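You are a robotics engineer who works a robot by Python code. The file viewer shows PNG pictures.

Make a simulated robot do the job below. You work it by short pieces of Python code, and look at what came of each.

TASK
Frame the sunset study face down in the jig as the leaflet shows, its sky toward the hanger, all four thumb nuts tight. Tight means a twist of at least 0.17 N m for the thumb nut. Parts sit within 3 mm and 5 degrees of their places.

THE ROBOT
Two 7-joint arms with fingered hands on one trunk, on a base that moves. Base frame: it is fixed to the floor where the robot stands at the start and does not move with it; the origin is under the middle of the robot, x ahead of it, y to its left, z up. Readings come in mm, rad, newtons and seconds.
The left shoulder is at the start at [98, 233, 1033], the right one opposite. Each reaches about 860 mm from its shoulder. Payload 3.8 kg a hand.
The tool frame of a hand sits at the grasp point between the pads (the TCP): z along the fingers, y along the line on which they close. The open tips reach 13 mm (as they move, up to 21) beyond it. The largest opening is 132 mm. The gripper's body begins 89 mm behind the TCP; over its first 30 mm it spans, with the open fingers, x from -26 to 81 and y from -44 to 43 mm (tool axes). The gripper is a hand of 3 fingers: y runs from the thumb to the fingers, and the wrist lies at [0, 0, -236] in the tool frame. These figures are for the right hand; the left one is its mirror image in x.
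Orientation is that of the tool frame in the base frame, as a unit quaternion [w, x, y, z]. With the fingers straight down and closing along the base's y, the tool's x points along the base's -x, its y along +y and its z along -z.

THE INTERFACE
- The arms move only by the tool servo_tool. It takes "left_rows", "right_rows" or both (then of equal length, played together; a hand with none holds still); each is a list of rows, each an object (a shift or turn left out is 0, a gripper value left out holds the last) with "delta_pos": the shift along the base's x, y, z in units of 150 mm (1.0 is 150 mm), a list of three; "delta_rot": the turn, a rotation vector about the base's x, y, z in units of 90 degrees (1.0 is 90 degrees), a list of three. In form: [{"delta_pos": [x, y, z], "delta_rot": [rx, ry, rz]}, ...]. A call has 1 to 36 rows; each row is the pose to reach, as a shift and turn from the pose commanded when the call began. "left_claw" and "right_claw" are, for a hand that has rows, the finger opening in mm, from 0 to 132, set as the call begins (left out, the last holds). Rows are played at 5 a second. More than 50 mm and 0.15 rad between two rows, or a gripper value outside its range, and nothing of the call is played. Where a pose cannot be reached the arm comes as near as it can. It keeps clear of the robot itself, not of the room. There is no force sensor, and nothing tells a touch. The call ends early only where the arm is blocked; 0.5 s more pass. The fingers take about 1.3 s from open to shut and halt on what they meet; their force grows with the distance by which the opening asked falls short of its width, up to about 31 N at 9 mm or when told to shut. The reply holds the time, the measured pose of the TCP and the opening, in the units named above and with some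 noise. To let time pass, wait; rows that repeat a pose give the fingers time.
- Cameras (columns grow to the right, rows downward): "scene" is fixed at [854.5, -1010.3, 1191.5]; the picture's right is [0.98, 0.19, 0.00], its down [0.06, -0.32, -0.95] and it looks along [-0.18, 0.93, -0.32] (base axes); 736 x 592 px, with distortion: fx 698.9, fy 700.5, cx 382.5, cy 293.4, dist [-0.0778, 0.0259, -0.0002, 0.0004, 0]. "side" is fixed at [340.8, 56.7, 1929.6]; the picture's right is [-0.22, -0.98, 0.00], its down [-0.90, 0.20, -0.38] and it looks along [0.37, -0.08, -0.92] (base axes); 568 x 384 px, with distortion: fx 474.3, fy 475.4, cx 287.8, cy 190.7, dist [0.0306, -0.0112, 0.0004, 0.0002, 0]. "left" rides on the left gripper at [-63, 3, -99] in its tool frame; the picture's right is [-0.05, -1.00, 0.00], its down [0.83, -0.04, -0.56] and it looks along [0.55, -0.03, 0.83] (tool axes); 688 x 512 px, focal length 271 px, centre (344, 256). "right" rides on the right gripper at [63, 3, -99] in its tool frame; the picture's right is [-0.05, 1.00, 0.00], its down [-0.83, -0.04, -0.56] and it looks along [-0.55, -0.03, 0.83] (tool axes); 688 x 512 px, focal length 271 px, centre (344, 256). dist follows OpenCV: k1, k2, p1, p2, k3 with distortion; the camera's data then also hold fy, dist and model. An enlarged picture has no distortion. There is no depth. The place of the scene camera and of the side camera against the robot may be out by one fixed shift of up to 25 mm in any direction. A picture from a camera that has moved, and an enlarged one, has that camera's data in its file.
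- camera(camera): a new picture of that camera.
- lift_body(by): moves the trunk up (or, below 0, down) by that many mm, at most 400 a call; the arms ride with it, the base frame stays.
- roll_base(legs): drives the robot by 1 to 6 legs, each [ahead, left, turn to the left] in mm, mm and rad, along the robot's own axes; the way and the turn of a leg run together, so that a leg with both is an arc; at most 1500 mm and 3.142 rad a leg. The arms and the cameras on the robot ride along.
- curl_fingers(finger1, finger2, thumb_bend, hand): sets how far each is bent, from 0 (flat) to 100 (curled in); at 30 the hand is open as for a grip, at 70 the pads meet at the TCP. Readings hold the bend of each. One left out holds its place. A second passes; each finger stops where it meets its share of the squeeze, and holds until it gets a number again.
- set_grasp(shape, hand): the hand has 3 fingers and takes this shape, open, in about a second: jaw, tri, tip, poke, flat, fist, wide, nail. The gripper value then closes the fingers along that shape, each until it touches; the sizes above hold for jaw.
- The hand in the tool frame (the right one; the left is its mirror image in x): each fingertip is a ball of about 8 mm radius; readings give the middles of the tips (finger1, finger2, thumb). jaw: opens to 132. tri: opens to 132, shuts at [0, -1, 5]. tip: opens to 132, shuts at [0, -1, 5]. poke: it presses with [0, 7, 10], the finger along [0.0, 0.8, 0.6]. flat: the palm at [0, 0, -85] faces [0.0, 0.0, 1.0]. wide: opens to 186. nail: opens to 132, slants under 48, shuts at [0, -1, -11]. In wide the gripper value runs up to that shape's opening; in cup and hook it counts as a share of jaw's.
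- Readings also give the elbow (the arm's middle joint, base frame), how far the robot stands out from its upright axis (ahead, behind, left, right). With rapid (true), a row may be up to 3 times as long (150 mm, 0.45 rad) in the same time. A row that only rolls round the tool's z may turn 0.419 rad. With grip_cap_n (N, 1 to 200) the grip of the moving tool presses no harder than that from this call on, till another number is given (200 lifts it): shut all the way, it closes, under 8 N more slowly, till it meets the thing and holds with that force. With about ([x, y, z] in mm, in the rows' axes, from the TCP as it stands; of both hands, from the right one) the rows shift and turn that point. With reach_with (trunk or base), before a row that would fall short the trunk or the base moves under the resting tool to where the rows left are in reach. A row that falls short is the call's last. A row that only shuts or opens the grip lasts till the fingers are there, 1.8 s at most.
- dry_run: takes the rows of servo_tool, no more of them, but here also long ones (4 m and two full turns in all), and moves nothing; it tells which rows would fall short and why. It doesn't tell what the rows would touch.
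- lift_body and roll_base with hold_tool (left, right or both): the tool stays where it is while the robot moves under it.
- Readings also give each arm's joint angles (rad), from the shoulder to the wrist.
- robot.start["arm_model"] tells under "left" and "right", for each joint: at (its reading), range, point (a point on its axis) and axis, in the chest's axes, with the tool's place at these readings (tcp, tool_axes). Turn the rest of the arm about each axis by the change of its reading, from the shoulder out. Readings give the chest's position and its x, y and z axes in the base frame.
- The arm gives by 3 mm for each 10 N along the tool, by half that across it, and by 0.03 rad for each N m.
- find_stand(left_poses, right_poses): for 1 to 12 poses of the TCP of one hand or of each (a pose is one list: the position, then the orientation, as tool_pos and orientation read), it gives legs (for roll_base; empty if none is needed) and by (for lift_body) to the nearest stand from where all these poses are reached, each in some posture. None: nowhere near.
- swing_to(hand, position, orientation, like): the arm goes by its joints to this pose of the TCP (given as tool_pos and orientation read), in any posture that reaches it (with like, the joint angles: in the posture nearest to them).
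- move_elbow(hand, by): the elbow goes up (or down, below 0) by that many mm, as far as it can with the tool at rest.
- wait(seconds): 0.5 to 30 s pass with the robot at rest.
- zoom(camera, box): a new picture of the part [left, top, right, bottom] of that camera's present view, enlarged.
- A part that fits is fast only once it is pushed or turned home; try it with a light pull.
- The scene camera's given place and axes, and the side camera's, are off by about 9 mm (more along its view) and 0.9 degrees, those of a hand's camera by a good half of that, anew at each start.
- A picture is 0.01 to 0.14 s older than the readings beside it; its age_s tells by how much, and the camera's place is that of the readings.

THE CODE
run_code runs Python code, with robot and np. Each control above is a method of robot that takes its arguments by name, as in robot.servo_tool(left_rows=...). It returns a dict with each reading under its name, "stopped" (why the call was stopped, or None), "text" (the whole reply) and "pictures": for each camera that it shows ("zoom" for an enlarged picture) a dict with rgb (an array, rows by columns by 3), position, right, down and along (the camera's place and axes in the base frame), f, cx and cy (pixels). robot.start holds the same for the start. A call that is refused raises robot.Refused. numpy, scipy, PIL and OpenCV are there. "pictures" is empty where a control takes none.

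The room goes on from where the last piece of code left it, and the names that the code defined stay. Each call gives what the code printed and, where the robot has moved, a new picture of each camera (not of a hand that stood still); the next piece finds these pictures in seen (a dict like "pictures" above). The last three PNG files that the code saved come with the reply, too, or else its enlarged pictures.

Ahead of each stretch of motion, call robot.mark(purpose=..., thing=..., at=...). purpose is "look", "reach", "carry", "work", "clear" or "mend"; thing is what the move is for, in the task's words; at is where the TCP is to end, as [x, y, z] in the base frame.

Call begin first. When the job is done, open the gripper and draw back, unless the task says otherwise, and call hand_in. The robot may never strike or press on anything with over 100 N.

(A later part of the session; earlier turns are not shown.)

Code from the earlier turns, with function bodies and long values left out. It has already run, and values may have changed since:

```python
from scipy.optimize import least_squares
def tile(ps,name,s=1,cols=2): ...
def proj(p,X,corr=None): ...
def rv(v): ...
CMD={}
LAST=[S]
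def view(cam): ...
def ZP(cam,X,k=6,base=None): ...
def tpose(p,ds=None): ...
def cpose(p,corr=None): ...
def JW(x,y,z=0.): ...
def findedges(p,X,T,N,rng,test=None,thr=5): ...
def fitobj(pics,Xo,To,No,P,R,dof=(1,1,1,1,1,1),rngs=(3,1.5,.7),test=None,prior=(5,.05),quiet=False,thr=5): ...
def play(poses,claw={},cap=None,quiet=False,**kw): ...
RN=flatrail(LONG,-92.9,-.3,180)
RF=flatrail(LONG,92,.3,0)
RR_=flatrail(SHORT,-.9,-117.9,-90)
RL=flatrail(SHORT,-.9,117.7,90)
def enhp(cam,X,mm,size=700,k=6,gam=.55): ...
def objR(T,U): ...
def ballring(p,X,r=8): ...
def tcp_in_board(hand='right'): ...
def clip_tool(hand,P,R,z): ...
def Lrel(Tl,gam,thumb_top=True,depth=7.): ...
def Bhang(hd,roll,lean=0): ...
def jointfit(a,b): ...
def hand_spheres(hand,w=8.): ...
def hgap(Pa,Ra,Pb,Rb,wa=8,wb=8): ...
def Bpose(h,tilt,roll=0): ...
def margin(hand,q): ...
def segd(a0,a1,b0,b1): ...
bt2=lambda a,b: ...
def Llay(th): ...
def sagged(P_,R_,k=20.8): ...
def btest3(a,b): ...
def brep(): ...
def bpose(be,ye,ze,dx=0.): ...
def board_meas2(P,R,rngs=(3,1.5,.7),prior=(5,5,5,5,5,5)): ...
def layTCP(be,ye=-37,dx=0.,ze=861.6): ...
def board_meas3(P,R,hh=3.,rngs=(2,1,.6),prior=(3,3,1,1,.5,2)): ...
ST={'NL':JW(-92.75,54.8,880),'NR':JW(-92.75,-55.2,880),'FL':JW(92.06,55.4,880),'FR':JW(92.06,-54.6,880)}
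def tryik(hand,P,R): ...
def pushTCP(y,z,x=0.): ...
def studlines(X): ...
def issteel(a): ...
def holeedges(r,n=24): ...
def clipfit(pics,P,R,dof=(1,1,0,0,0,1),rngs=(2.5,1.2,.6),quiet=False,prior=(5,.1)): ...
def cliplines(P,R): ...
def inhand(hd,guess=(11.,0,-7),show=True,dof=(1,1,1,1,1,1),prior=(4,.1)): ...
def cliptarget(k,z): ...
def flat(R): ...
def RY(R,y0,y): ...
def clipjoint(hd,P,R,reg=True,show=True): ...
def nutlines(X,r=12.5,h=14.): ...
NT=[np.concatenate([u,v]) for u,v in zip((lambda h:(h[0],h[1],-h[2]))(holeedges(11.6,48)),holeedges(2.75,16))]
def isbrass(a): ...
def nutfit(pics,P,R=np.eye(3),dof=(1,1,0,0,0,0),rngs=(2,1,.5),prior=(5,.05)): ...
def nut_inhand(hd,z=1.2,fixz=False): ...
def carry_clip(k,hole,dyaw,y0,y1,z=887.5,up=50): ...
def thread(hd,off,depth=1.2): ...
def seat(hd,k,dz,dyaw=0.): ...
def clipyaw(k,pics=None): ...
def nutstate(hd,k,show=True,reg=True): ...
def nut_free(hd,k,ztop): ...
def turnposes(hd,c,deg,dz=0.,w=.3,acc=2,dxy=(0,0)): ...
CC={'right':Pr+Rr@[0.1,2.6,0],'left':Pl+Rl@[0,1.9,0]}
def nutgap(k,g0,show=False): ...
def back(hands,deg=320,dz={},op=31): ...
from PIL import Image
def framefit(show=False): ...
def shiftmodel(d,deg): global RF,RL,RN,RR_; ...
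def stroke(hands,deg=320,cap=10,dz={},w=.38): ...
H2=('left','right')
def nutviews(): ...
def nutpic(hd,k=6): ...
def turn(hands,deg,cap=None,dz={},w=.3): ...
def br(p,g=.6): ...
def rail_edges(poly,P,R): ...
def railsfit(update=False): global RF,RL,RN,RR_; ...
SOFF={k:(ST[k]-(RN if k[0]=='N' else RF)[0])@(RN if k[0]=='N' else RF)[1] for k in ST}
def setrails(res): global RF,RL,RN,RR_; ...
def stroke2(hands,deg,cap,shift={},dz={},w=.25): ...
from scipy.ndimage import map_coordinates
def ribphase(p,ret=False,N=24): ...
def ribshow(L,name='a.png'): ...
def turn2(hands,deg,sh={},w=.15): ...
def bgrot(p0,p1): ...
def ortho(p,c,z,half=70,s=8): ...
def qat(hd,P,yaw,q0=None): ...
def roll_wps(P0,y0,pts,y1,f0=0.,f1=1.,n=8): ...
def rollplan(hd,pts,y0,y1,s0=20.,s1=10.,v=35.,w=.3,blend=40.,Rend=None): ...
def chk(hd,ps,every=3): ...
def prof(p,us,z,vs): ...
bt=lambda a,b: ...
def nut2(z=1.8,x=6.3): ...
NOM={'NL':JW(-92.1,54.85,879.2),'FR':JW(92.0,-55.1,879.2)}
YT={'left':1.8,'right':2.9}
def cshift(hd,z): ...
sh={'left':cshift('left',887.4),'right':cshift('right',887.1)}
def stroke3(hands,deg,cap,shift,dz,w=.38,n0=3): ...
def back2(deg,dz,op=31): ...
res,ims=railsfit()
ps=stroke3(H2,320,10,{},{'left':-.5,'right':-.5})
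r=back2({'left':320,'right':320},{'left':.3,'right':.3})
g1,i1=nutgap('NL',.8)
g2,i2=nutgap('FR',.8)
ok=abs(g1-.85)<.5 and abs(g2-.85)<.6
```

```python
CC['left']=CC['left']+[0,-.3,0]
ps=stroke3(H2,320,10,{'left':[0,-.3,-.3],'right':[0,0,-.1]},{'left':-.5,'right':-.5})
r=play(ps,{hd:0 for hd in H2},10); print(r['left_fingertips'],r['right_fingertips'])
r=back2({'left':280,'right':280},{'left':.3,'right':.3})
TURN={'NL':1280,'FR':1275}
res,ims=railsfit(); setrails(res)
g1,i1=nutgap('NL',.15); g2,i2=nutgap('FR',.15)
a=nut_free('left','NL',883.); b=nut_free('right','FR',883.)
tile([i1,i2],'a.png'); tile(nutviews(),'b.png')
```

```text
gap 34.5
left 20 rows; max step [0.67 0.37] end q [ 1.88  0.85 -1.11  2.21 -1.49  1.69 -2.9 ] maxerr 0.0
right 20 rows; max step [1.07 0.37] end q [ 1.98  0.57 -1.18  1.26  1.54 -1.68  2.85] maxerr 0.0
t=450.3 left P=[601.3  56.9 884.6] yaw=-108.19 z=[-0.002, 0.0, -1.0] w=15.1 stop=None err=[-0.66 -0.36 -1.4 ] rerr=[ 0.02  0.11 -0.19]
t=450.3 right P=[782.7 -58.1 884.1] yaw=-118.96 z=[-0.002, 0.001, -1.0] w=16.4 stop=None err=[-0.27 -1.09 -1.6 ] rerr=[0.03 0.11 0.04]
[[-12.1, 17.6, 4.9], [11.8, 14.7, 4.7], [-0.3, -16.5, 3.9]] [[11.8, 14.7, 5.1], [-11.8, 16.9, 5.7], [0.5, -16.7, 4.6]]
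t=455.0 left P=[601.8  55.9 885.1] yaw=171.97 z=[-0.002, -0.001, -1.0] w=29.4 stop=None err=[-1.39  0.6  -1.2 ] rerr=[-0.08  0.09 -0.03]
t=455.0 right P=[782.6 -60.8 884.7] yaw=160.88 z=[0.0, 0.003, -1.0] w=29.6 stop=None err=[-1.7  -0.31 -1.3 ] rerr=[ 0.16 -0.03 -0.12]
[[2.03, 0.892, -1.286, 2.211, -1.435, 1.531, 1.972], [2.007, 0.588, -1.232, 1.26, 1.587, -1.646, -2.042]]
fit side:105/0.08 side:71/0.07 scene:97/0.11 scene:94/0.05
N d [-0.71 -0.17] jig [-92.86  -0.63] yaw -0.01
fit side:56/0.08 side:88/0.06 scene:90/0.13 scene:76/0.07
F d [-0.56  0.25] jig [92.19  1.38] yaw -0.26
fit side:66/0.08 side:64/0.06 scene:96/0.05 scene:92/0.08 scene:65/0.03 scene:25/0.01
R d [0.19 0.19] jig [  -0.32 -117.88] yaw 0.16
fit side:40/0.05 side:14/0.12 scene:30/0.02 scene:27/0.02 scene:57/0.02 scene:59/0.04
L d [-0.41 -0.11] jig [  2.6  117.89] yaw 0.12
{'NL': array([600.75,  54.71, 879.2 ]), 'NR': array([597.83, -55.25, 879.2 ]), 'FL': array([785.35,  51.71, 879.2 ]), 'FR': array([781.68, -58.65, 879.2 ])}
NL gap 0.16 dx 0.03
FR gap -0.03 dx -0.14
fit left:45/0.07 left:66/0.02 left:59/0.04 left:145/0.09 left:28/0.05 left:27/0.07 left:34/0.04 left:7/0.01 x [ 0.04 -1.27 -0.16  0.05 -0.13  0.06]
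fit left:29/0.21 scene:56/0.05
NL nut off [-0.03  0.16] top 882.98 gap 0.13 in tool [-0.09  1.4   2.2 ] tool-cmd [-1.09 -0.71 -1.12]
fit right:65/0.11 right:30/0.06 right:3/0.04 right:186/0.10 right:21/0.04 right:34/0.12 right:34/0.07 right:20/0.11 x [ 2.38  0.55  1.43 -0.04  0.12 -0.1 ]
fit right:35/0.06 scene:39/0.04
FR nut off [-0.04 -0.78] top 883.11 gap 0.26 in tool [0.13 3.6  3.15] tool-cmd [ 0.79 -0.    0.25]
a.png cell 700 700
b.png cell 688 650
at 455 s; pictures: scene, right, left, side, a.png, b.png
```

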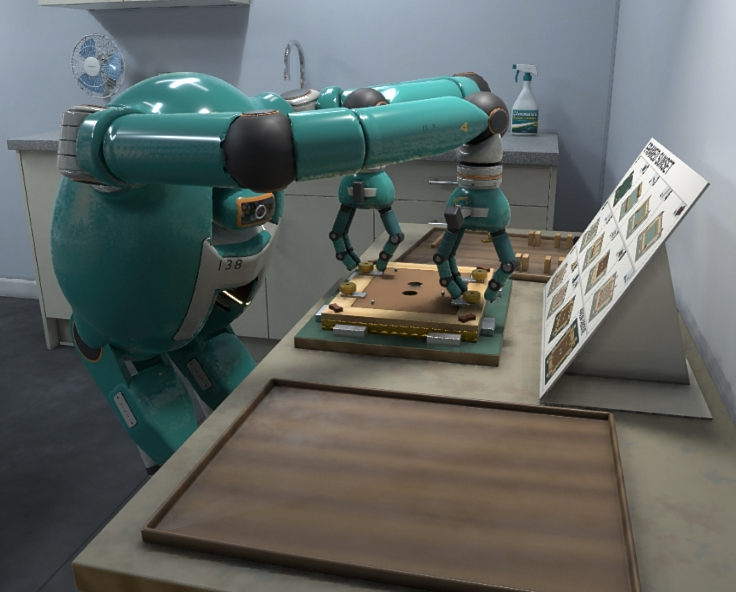

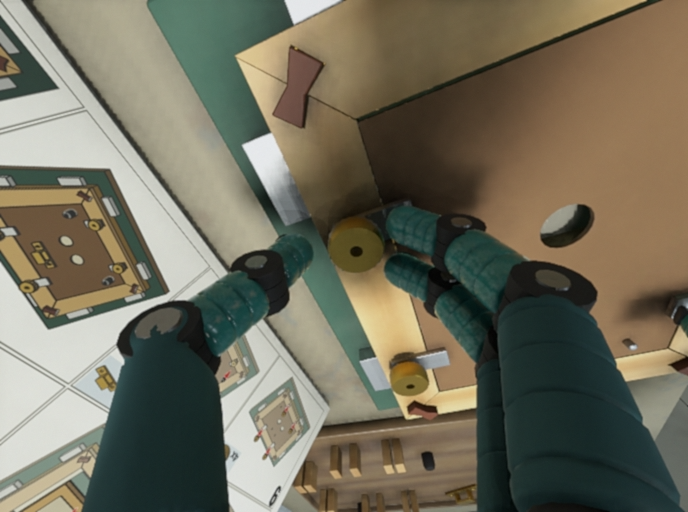

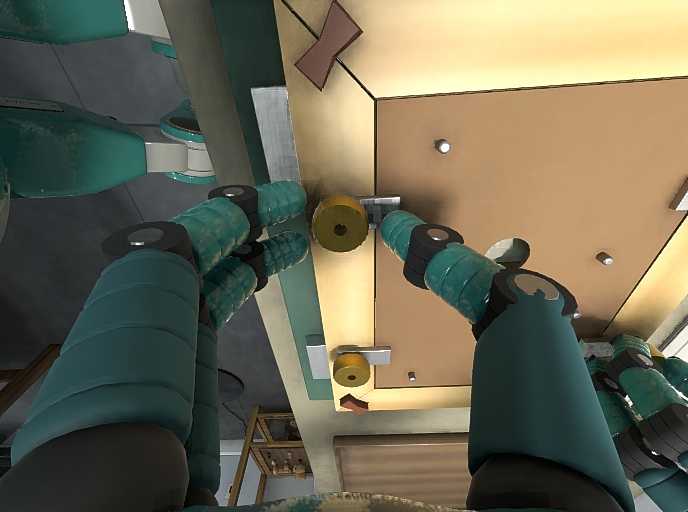

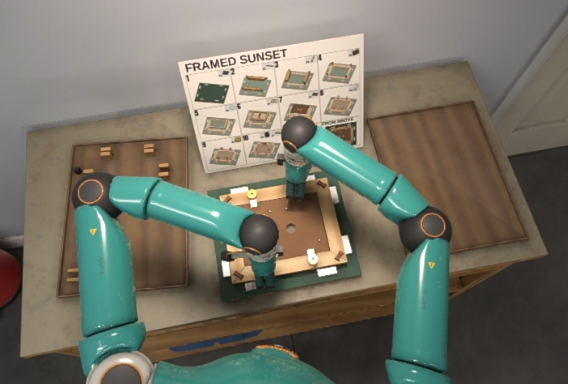

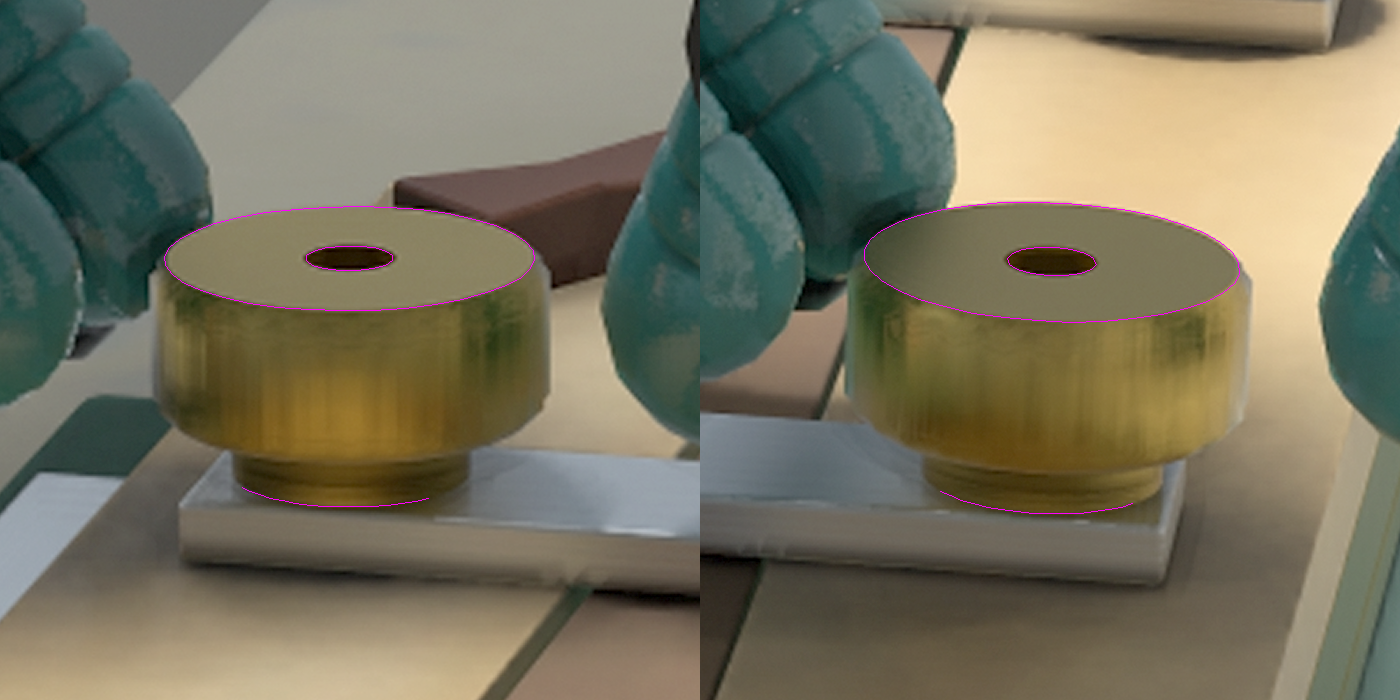

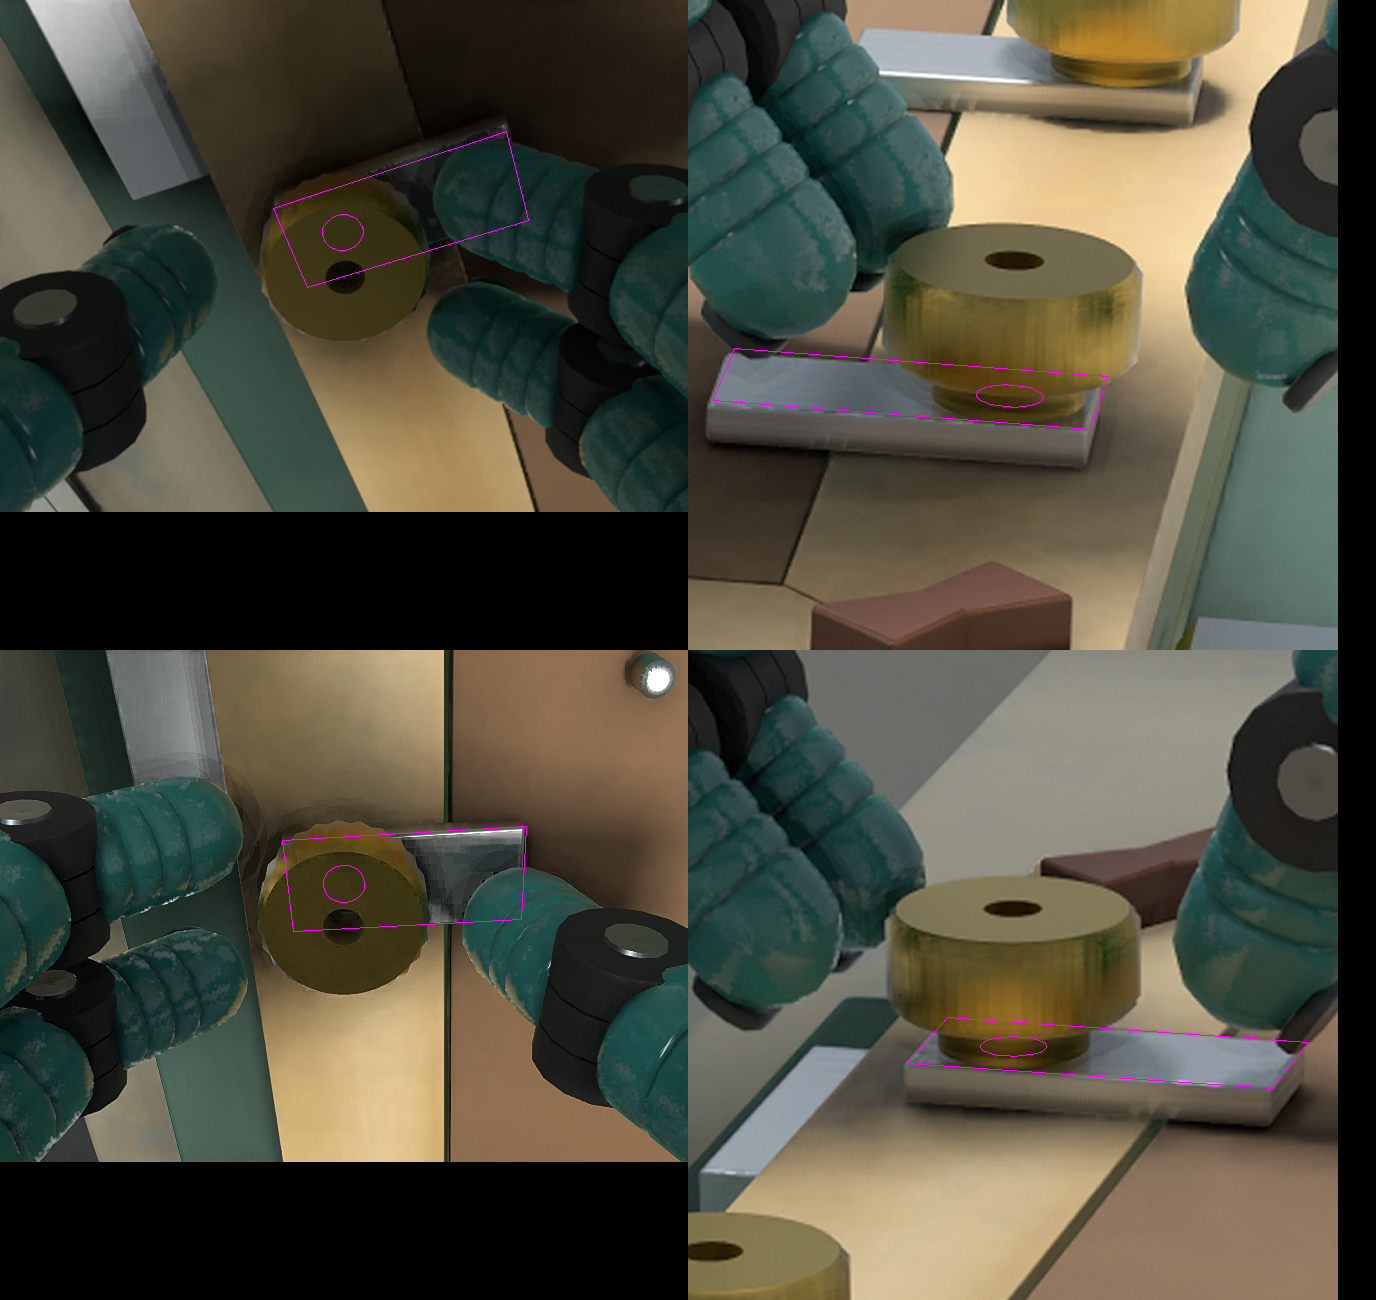

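```python
ps=stroke3(H2,180,200,{'left':[.2,0,-.2],'right':[-.2,0,-.6]},{'left':-.5,'right':-.5},w=.28)
robot.mark(purpose='work',thing='thumb nuts',at=[float(v) for v in ps['left'][-1][0]])
r=play(ps,{hd:0 for hd in H2},200); print(r['left_fingertips'],r['right_fingertips'],r['left_joint angles'],r['right_joint angles'])
A={hd:nutpic(hd) for hd in H2}
ribshow([A['left'],A['right']],'b.png'); tile(nutviews(),'a.png')
```

```text
gap 35.3
left 17 rows; max step [0.52 0.26] end q [ 1.93  0.86 -1.17  2.22 -1.47  1.63 -1.14] maxerr 0.0
right 17 rows; max step [0.71 0.26] end q [ 2.01  0.6  -1.25  1.29  1.6  -1.64  1.12] maxerr 0.0
t=460.1 left P=[598.2  54.6 883.9] yaw=-7.70 z=[0.002, 0.001, -1.0] w=16.9 stop=None err=[-1.22 -1.2  -1.7 ] rerr=[ 0.08 -0.09  0.3 ]
t=460.1 right P=[780.  -58.4 883.3] yaw=-18.64 z=[0.006, -0.001, -1.0] w=16.0 stop=None err=[ 0.98  0.2  -1.6 ] rerr=[-0.05 -0.32  0.36]
[[-11.7, 15.5, 5.1], [12.8, 15.8, 4.3], [-0.2, -14.9, 2.6]] [[12.0, 13.9, 4.6], [-12.1, 16.9, 4.8], [-0.7, -14.8, 3.4]] [1.915, 0.845, -1.159, 2.217, -1.482, 1.649, -1.134] [1.99, 0.597, -1.218, 1.3, 1.569, -1.649, 1.119]
left [0.38 2.   2.52]
right [-0.22  1.32 -0.72]
a.png cell 688 650
at 460 s; pictures: scene, right, left, side, b.png, a.png
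```

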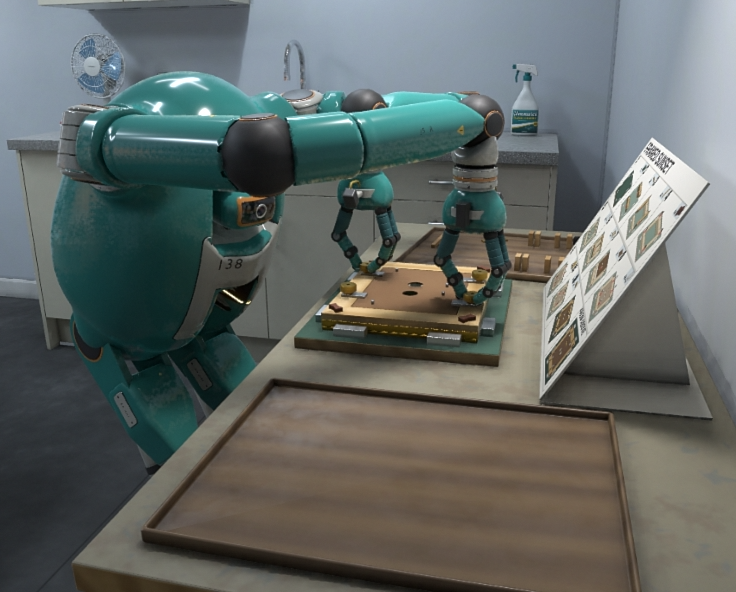

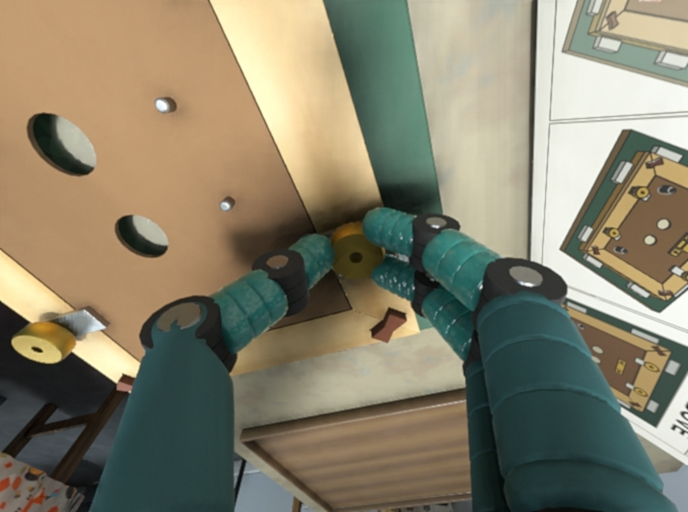

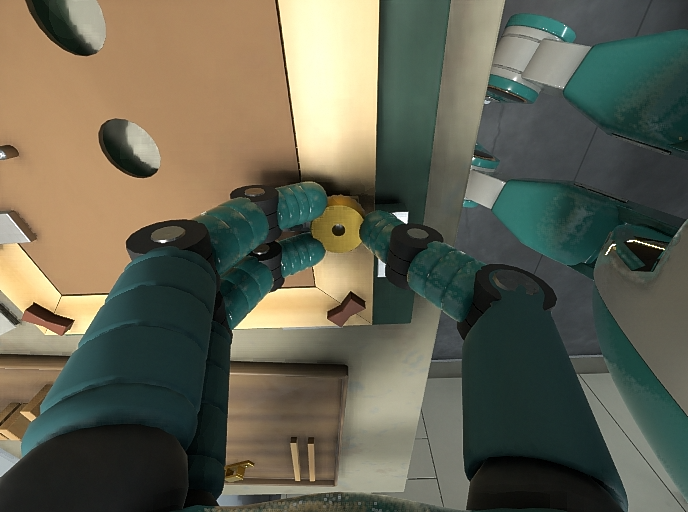

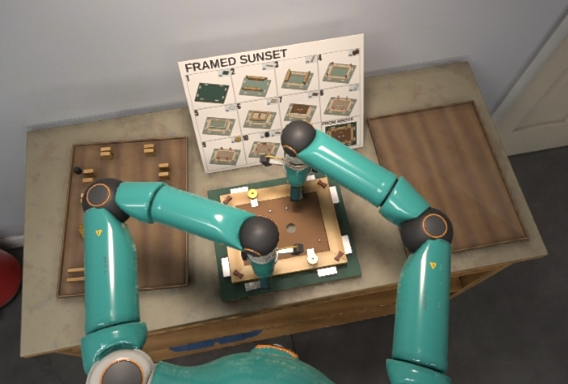

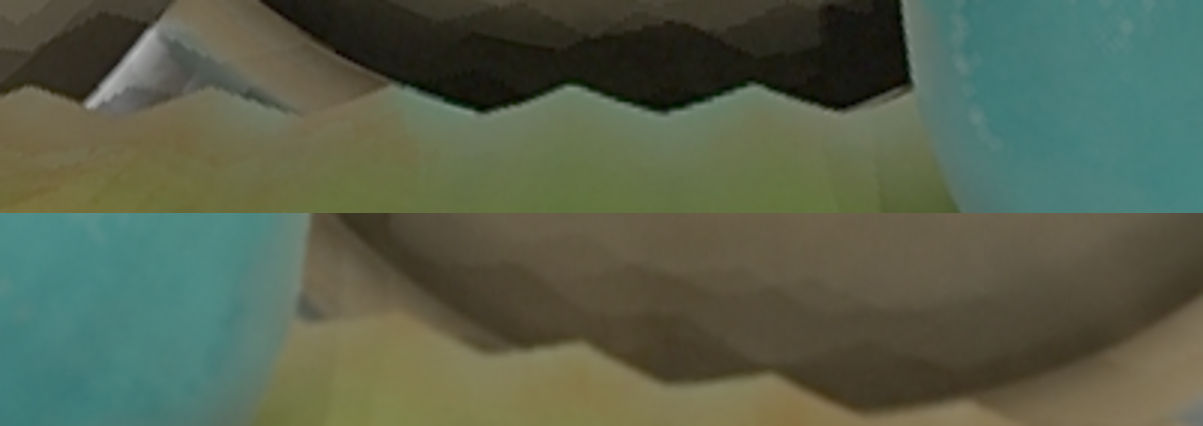

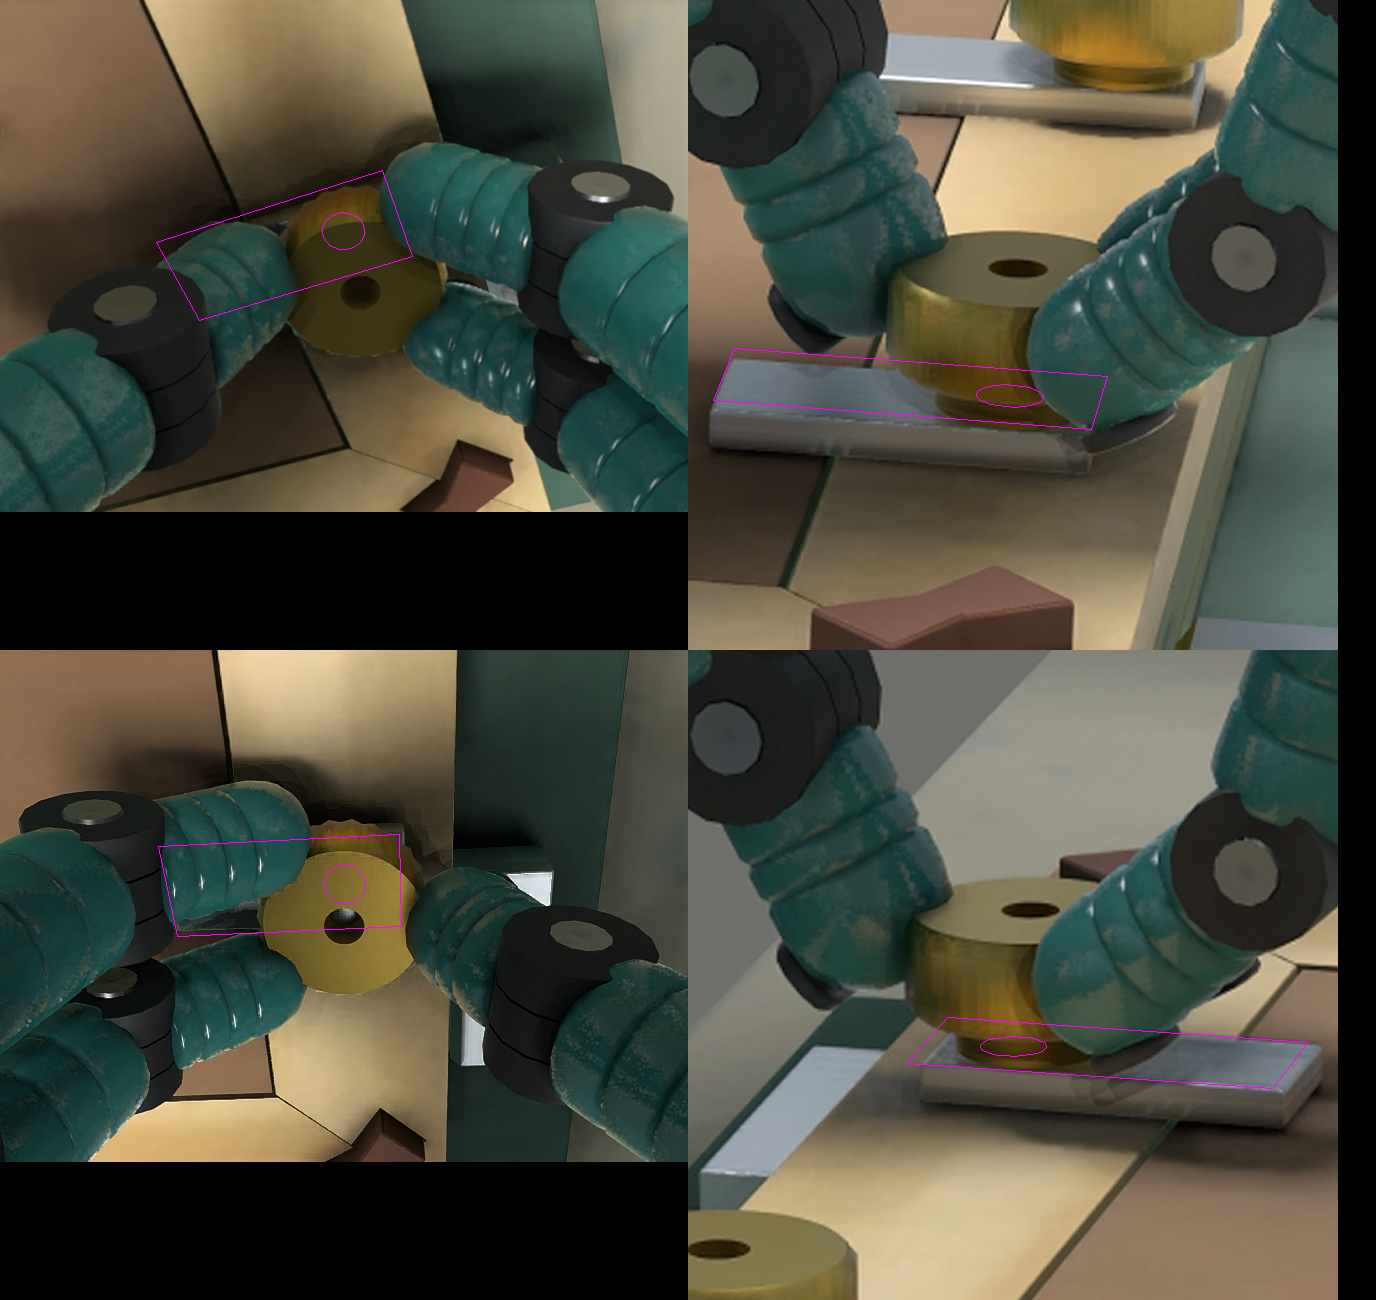

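```python
r=turn2(H2,30,{'left':[-.7,0,0],'right':[0,.5,.3]})
B={hd:nutpic(hd) for hd in H2}
def ribshow2(L,name='a.png'):
    ims=[]
    for p in L:
        Pq,Rq=tpose(p); best=None
        for y0 in(1.8,3.3):
            P0=Pq+Rq@[0,y0,1.8]; R0=Rq@np.diag([1,-1,-1.]); P_,R_=fitobj([p],*NT,P0,R0,dof=(1,1,1,0,0,0),rngs=(2,1,.7,.4),test=lambda a,b:isbrass(a) and a.sum()>b.sum()+8,prior=(2,.05),thr=2,quiet=True)
            n=len(findedges(p,P_+NT[0]@R_.T,NT[1]@R_.T,NT[2]@R_.T,.3,lambda a,b:isbrass(a) and a.sum()>b.sum()+8,2))
            if best is None or n>best[0]: best=(n,P_,R_)
        n,P_,R_=best; d=(cpose(p)[0]-P_)@R_; th=np.arctan2(d[1],d[0])+np.radians(np.arange(-50,50.1,.25)); rs=np.arange(10.5,14.01,.05)
        G=np.stack([np.outer(rs,np.cos(th)),np.outer(rs,np.sin(th)),np.full((len(rs),len(th)),-9.3)],-1); uv=proj(p,P_+G.reshape(-1,3)@R_.T)
        im=np.stack([map_coordinates(p['rgb'][...,k].astype(float),[uv[:,1],uv[:,0]],order=1) for k in range(3)],-1).reshape(len(rs),len(th),3); print(p['cam'],n,((P_-Pq)@Rq).round(2))
        ims.append(np.array(Image.fromarray((255*(im[::-1]/255)**.6).astype(np.uint8)).resize((1203,213))))
    Image.fromarray(np.vstack(ims)).save(name)
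ribshow2([A['left'],B['left'],A['right'],B['right']],'b.png'); tile(nutviews(),'a.png')
F0={hd:view(hd) for hd in H2}
res,ims=railsfit()
```

```text
t=461.5 left P=[598.5  56.6 884. ] yaw=-37.69 z=[0.003, -0.001, -1.0] w=16.9 stop=None err=[-0.61 -0.16 -1.6 ] rerr=[-0.05 -0.15  0.31]
t=461.5 right P=[779.3 -57.7 883. ] yaw=-48.53 z=[0.002, -0.006, -1.0] w=15.9 stop=None err=[-0.53 -0.75 -2.2 ] rerr=[-0.32 -0.12  0.47]
[([[-11.7, 15.5, 5.1], [12.8, 15.8, 4.3], [-0.2, -14.9, 2.6]], [1.901, 0.845, -1.148, 2.222, -1.487, 1.656, -1.656]), ([[12.5, 12.7, 3.8], [-12.1, 16.9, 4.8], [-0.7, -14.8, 3.4]], [1.998, 0.588, -1.232, 1.285, 1.576, -1.646, 1.634])]
left 41 [0.37 2.   2.49]
left 31 [-1.2   2.21 -0.88]
right 37 [ 0.31  3.42 -1.49]
right 21 [-1.82  4.27  3.7 ]
a.png cell 688 650
fit side:97/0.11 side:58/0.14 scene:85/0.14 scene:83/0.10
N d [0.68 0.78] jig [-92.2    0.17] yaw -0.54
fit side:50/0.10 side:88/0.06 scene:38/0.28 scene:25/0.27
F d [ 0.12 -1.45] jig [92.35 -0.07] yaw -0.43
fit side:67/0.06 side:58/0.06 scene:96/0.06 scene:91/0.06 scene:64/0.02 scene:24/0.05
R d [-0.9  -0.13] jig [  -1.22 -118.04] yaw -0.13
fit side:65/0.14 side:35/0.16 scene:33/0.03 scene:26/0.02 scene:70/0.02 scene:61/0.03
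L d [-1.3  -0.34] jig [  1.3  117.51] yaw -0.36
at 461 s; pictures: scene, right, left, side, b.png, a.png
```

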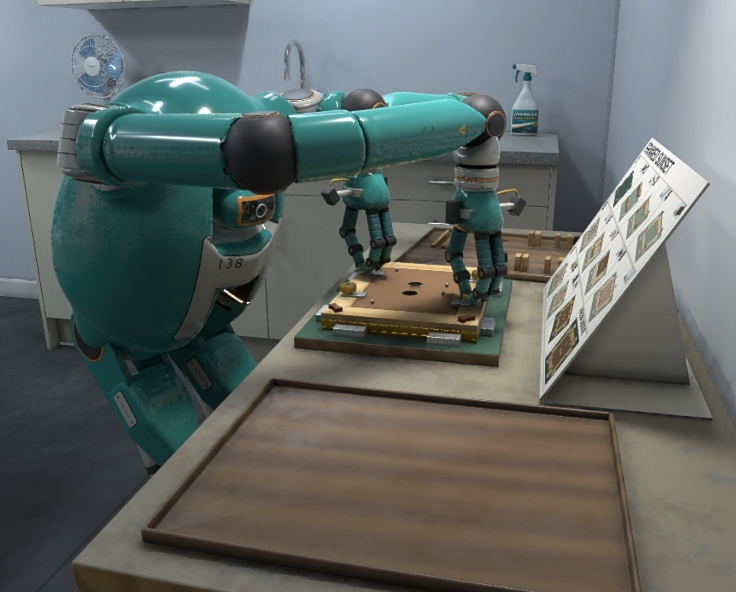

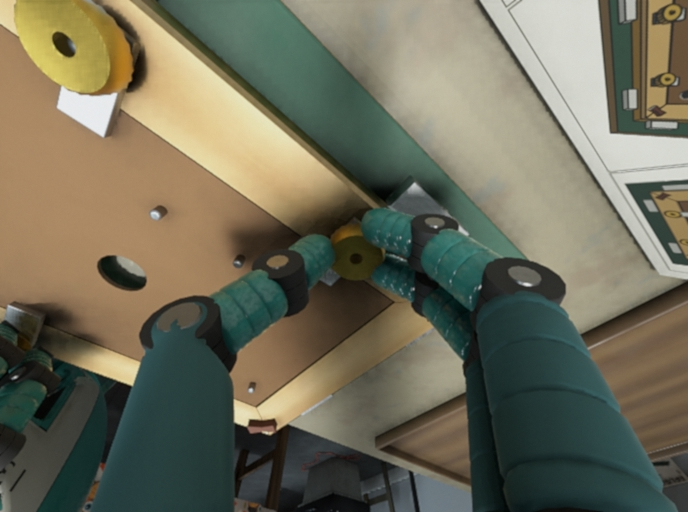

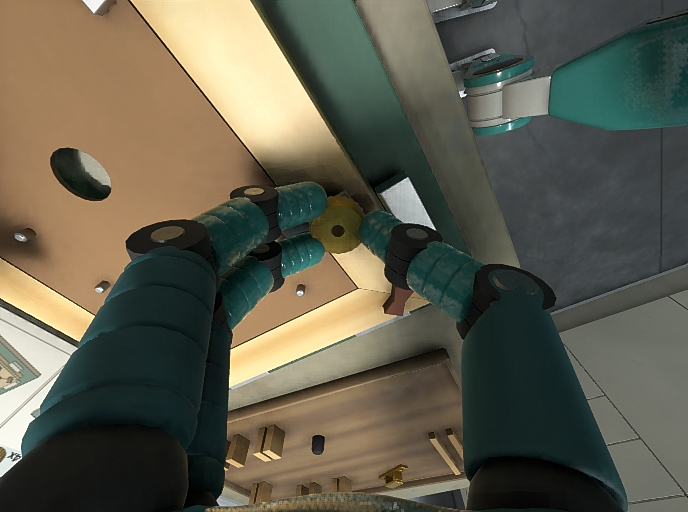

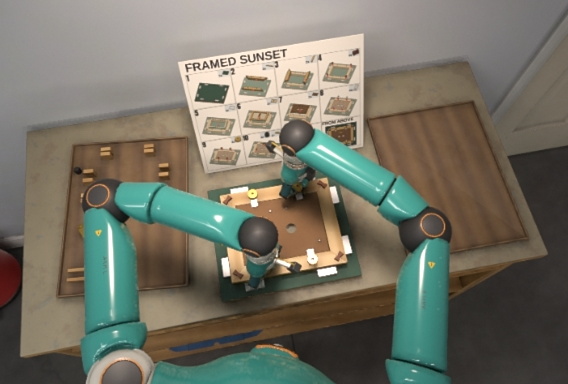

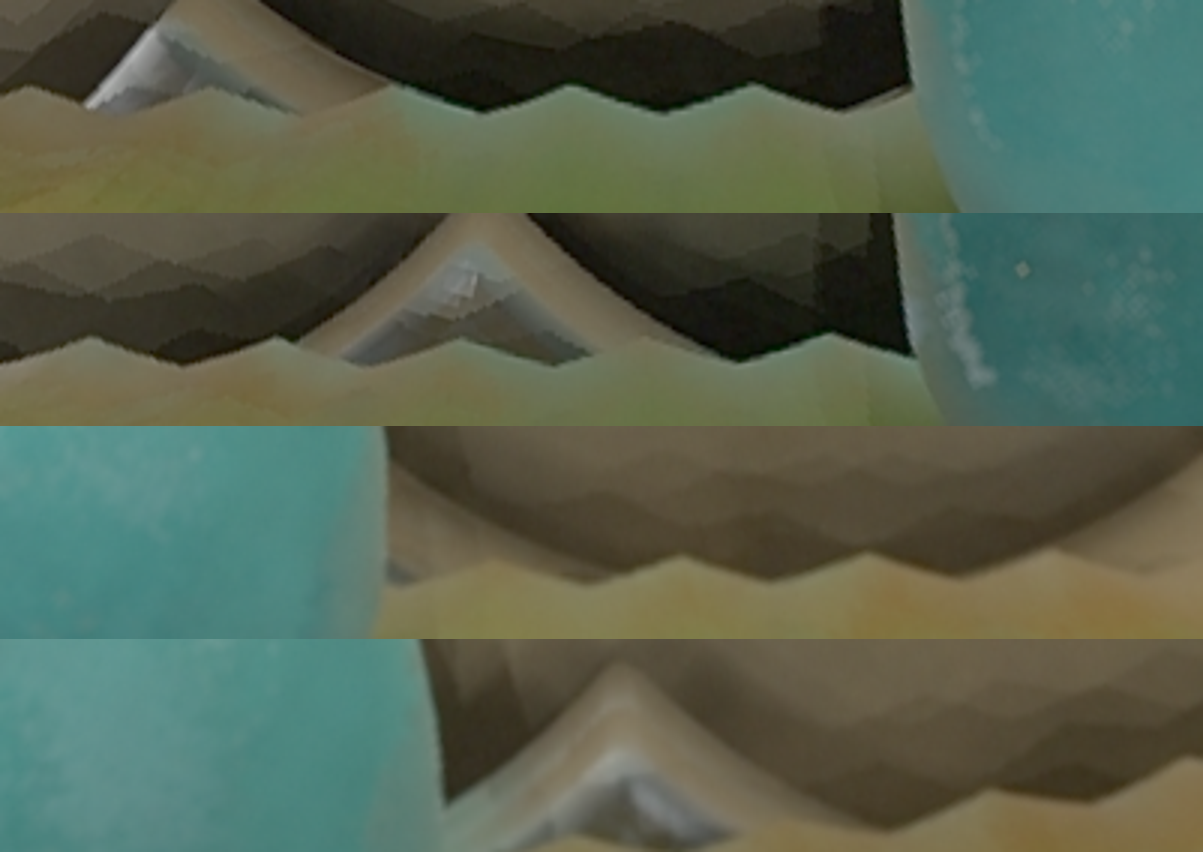

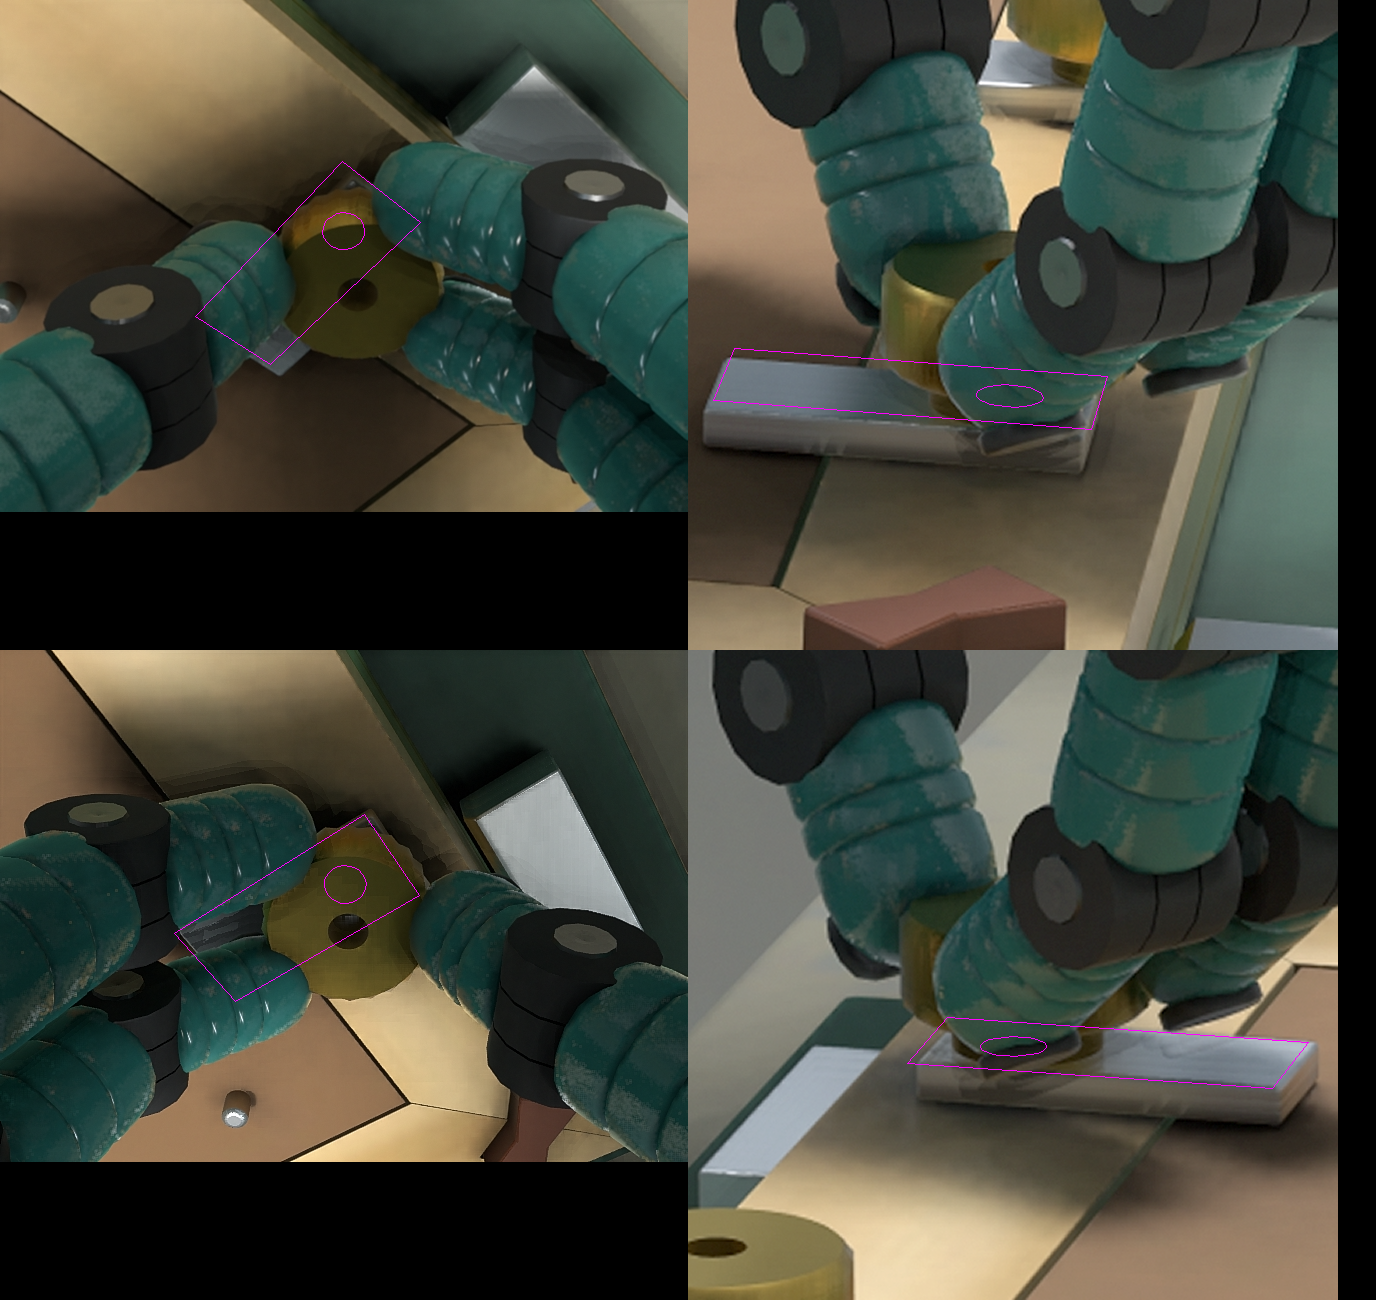

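```python
tile([br(A['right'],.5),br(B['right'],.5),br(A['left'],.5),br(B['left'],.5)],'a.png')
```

```text
a.png cell 688 512
at 461 s; pictures: a.png
```

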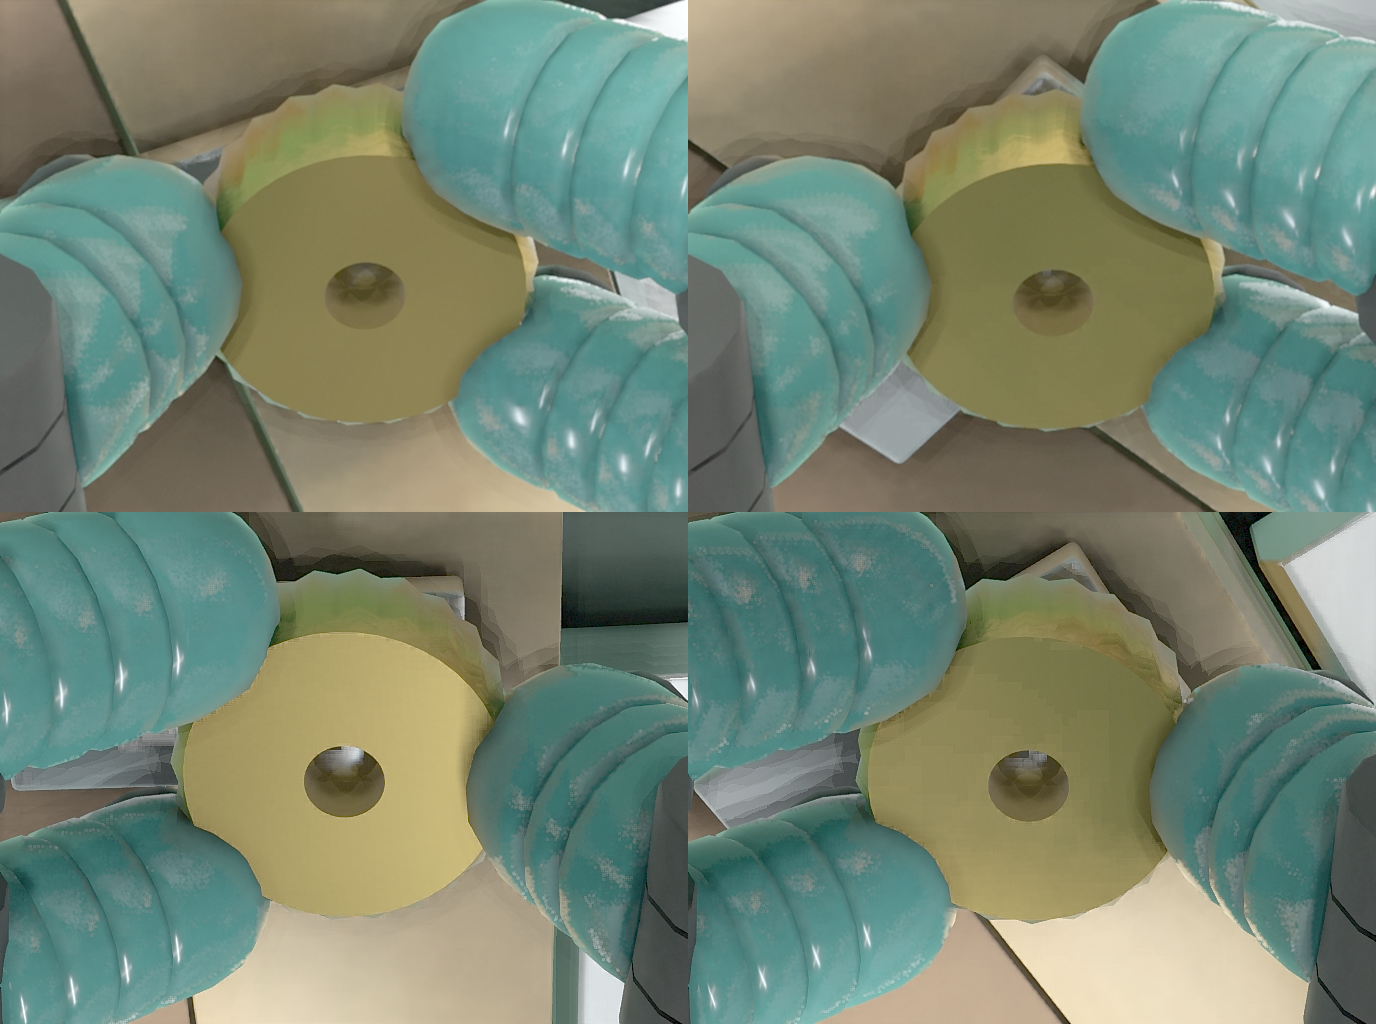

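```python
r0=LAST[0]
robot.mark(purpose='clear',thing='thumb nuts',at=[float(v) for v in CMD['left'][0]])
r=play({hd:[(CMD[hd][0]+[0,0,dz],CMD[hd][1]) for dz in(0,0,.6)] for hd in H2},{hd:33 for hd in H2}); print([(r0[h+'_joint angles'][6],r[h+'_joint angles'][6]) for h in H2])
F1={hd:view(hd) for hd in H2}
import cv2
def bgrot2(p0,p1):
    g0=cv2.GaussianBlur(cv2.cvtColor(p0['rgb'],cv2.COLOR_RGB2GRAY),(0,0),1.); g1=cv2.GaussianBlur(cv2.cvtColor(p1['rgb'],cv2.COLOR_RGB2GRAY),(0,0),1.)
    mm=np.full(g0.shape,255,np.uint8); cv2.fillPoly(mm,[np.array([(0,512),(0,400),(80,230),(200,165),(400,165),(500,190),(620,260),(688,400),(688,512),(450,512),(450,370),(380,270),(310,270),(250,350),(250,512)],np.int32)],0)
    f=cv2.goodFeaturesToTrack(g0,200,.02,8,mask=mm); f1,st,er=cv2.calcOpticalFlowPyrLK(g0,g1,f,None,winSize=(17,17),maxLevel=2); ok=st[:,0]==1; a=f[ok,0]; b=f1[ok,0]
    M=np.array([p0['right'],p0['down'],p0['along']]); c=np.array(p0['position']); ray=lambda u:np.c_[(u[:,0]-p0['cx'])/p0['f'],(u[:,1]-p0['cy'])/p0['f'],np.ones(len(u))]@M
    d=ray(a); t=(825-c[2])/np.minimum(d[:,2],-1e-3); X=c+d*t[:,None]
    far=(X[:,0]<535)|(t>900); t=np.where(far,np.minimum((0-c[2])/np.minimum(d[:,2],-1e-3),3000),t)
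    tl=(880+(c[2]-825)*.58-c[0])/(d[:,0]-.58*d[:,2]); lf=(tl>0)&(tl<t)&(np.abs((c+d*tl[:,None])[:,1]+58)<210); t=np.where(lf,tl,t); X=c+d*t[:,None]
    keep=~((np.abs(X[:,0]-692)<125)&(np.abs(X[:,1])<150)&(X[:,2]>800)); X=X[keep]; b=b[keep]
    def res(x): Y=((X-c-x[:3])@rv(x[3:]/100))@M.T; return (np.c_[Y[:,0]/Y[:,2]*p0['f']+p0['cx'],Y[:,1]/Y[:,2]*p0['f']+p0['cy']]-b).ravel()
    s=least_squares(res,np.zeros(6)); s=least_squares(res,s.x,loss='soft_l1',f_scale=.15); return len(X),s.x[:3].round(2),np.degrees(s.x[3:]/100).round(3),np.median(np.abs(s.fun)).round(3)
for hd in H2: print(hd,bgrot2(F0[hd],F1[hd]))
tile(nutviews(),'a.png')
```

```text
t=463.6 left P=[598.   56.1 884.9] yaw=-38.15 z=[0.004, 0.002, -1.0] w=34.9 stop=None err=[-1.11 -0.66 -1.3 ] rerr=[ 0.1  -0.21 -0.15]
t=463.6 right P=[779.  -57.9 884.4] yaw=-48.78 z=[-0.002, -0.001, -1.0] w=33.0 stop=None err=[-0.83 -0.95 -1.4 ] rerr=[-0.04  0.11  0.22]
[(-1.656, -1.665), (1.634, 1.639)]
left (89, array([-0.24,  0.69,  0.8 ]), array([-0.01,  0.04, -0.52]), np.float64(0.376))
right (97, array([-1.  , -0.79,  1.54]), array([ 0.06,  0.19, -0.3 ]), np.float64(0.253))
a.png cell 688 650
at 464 s; pictures: scene, right, left, side, a.png
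```

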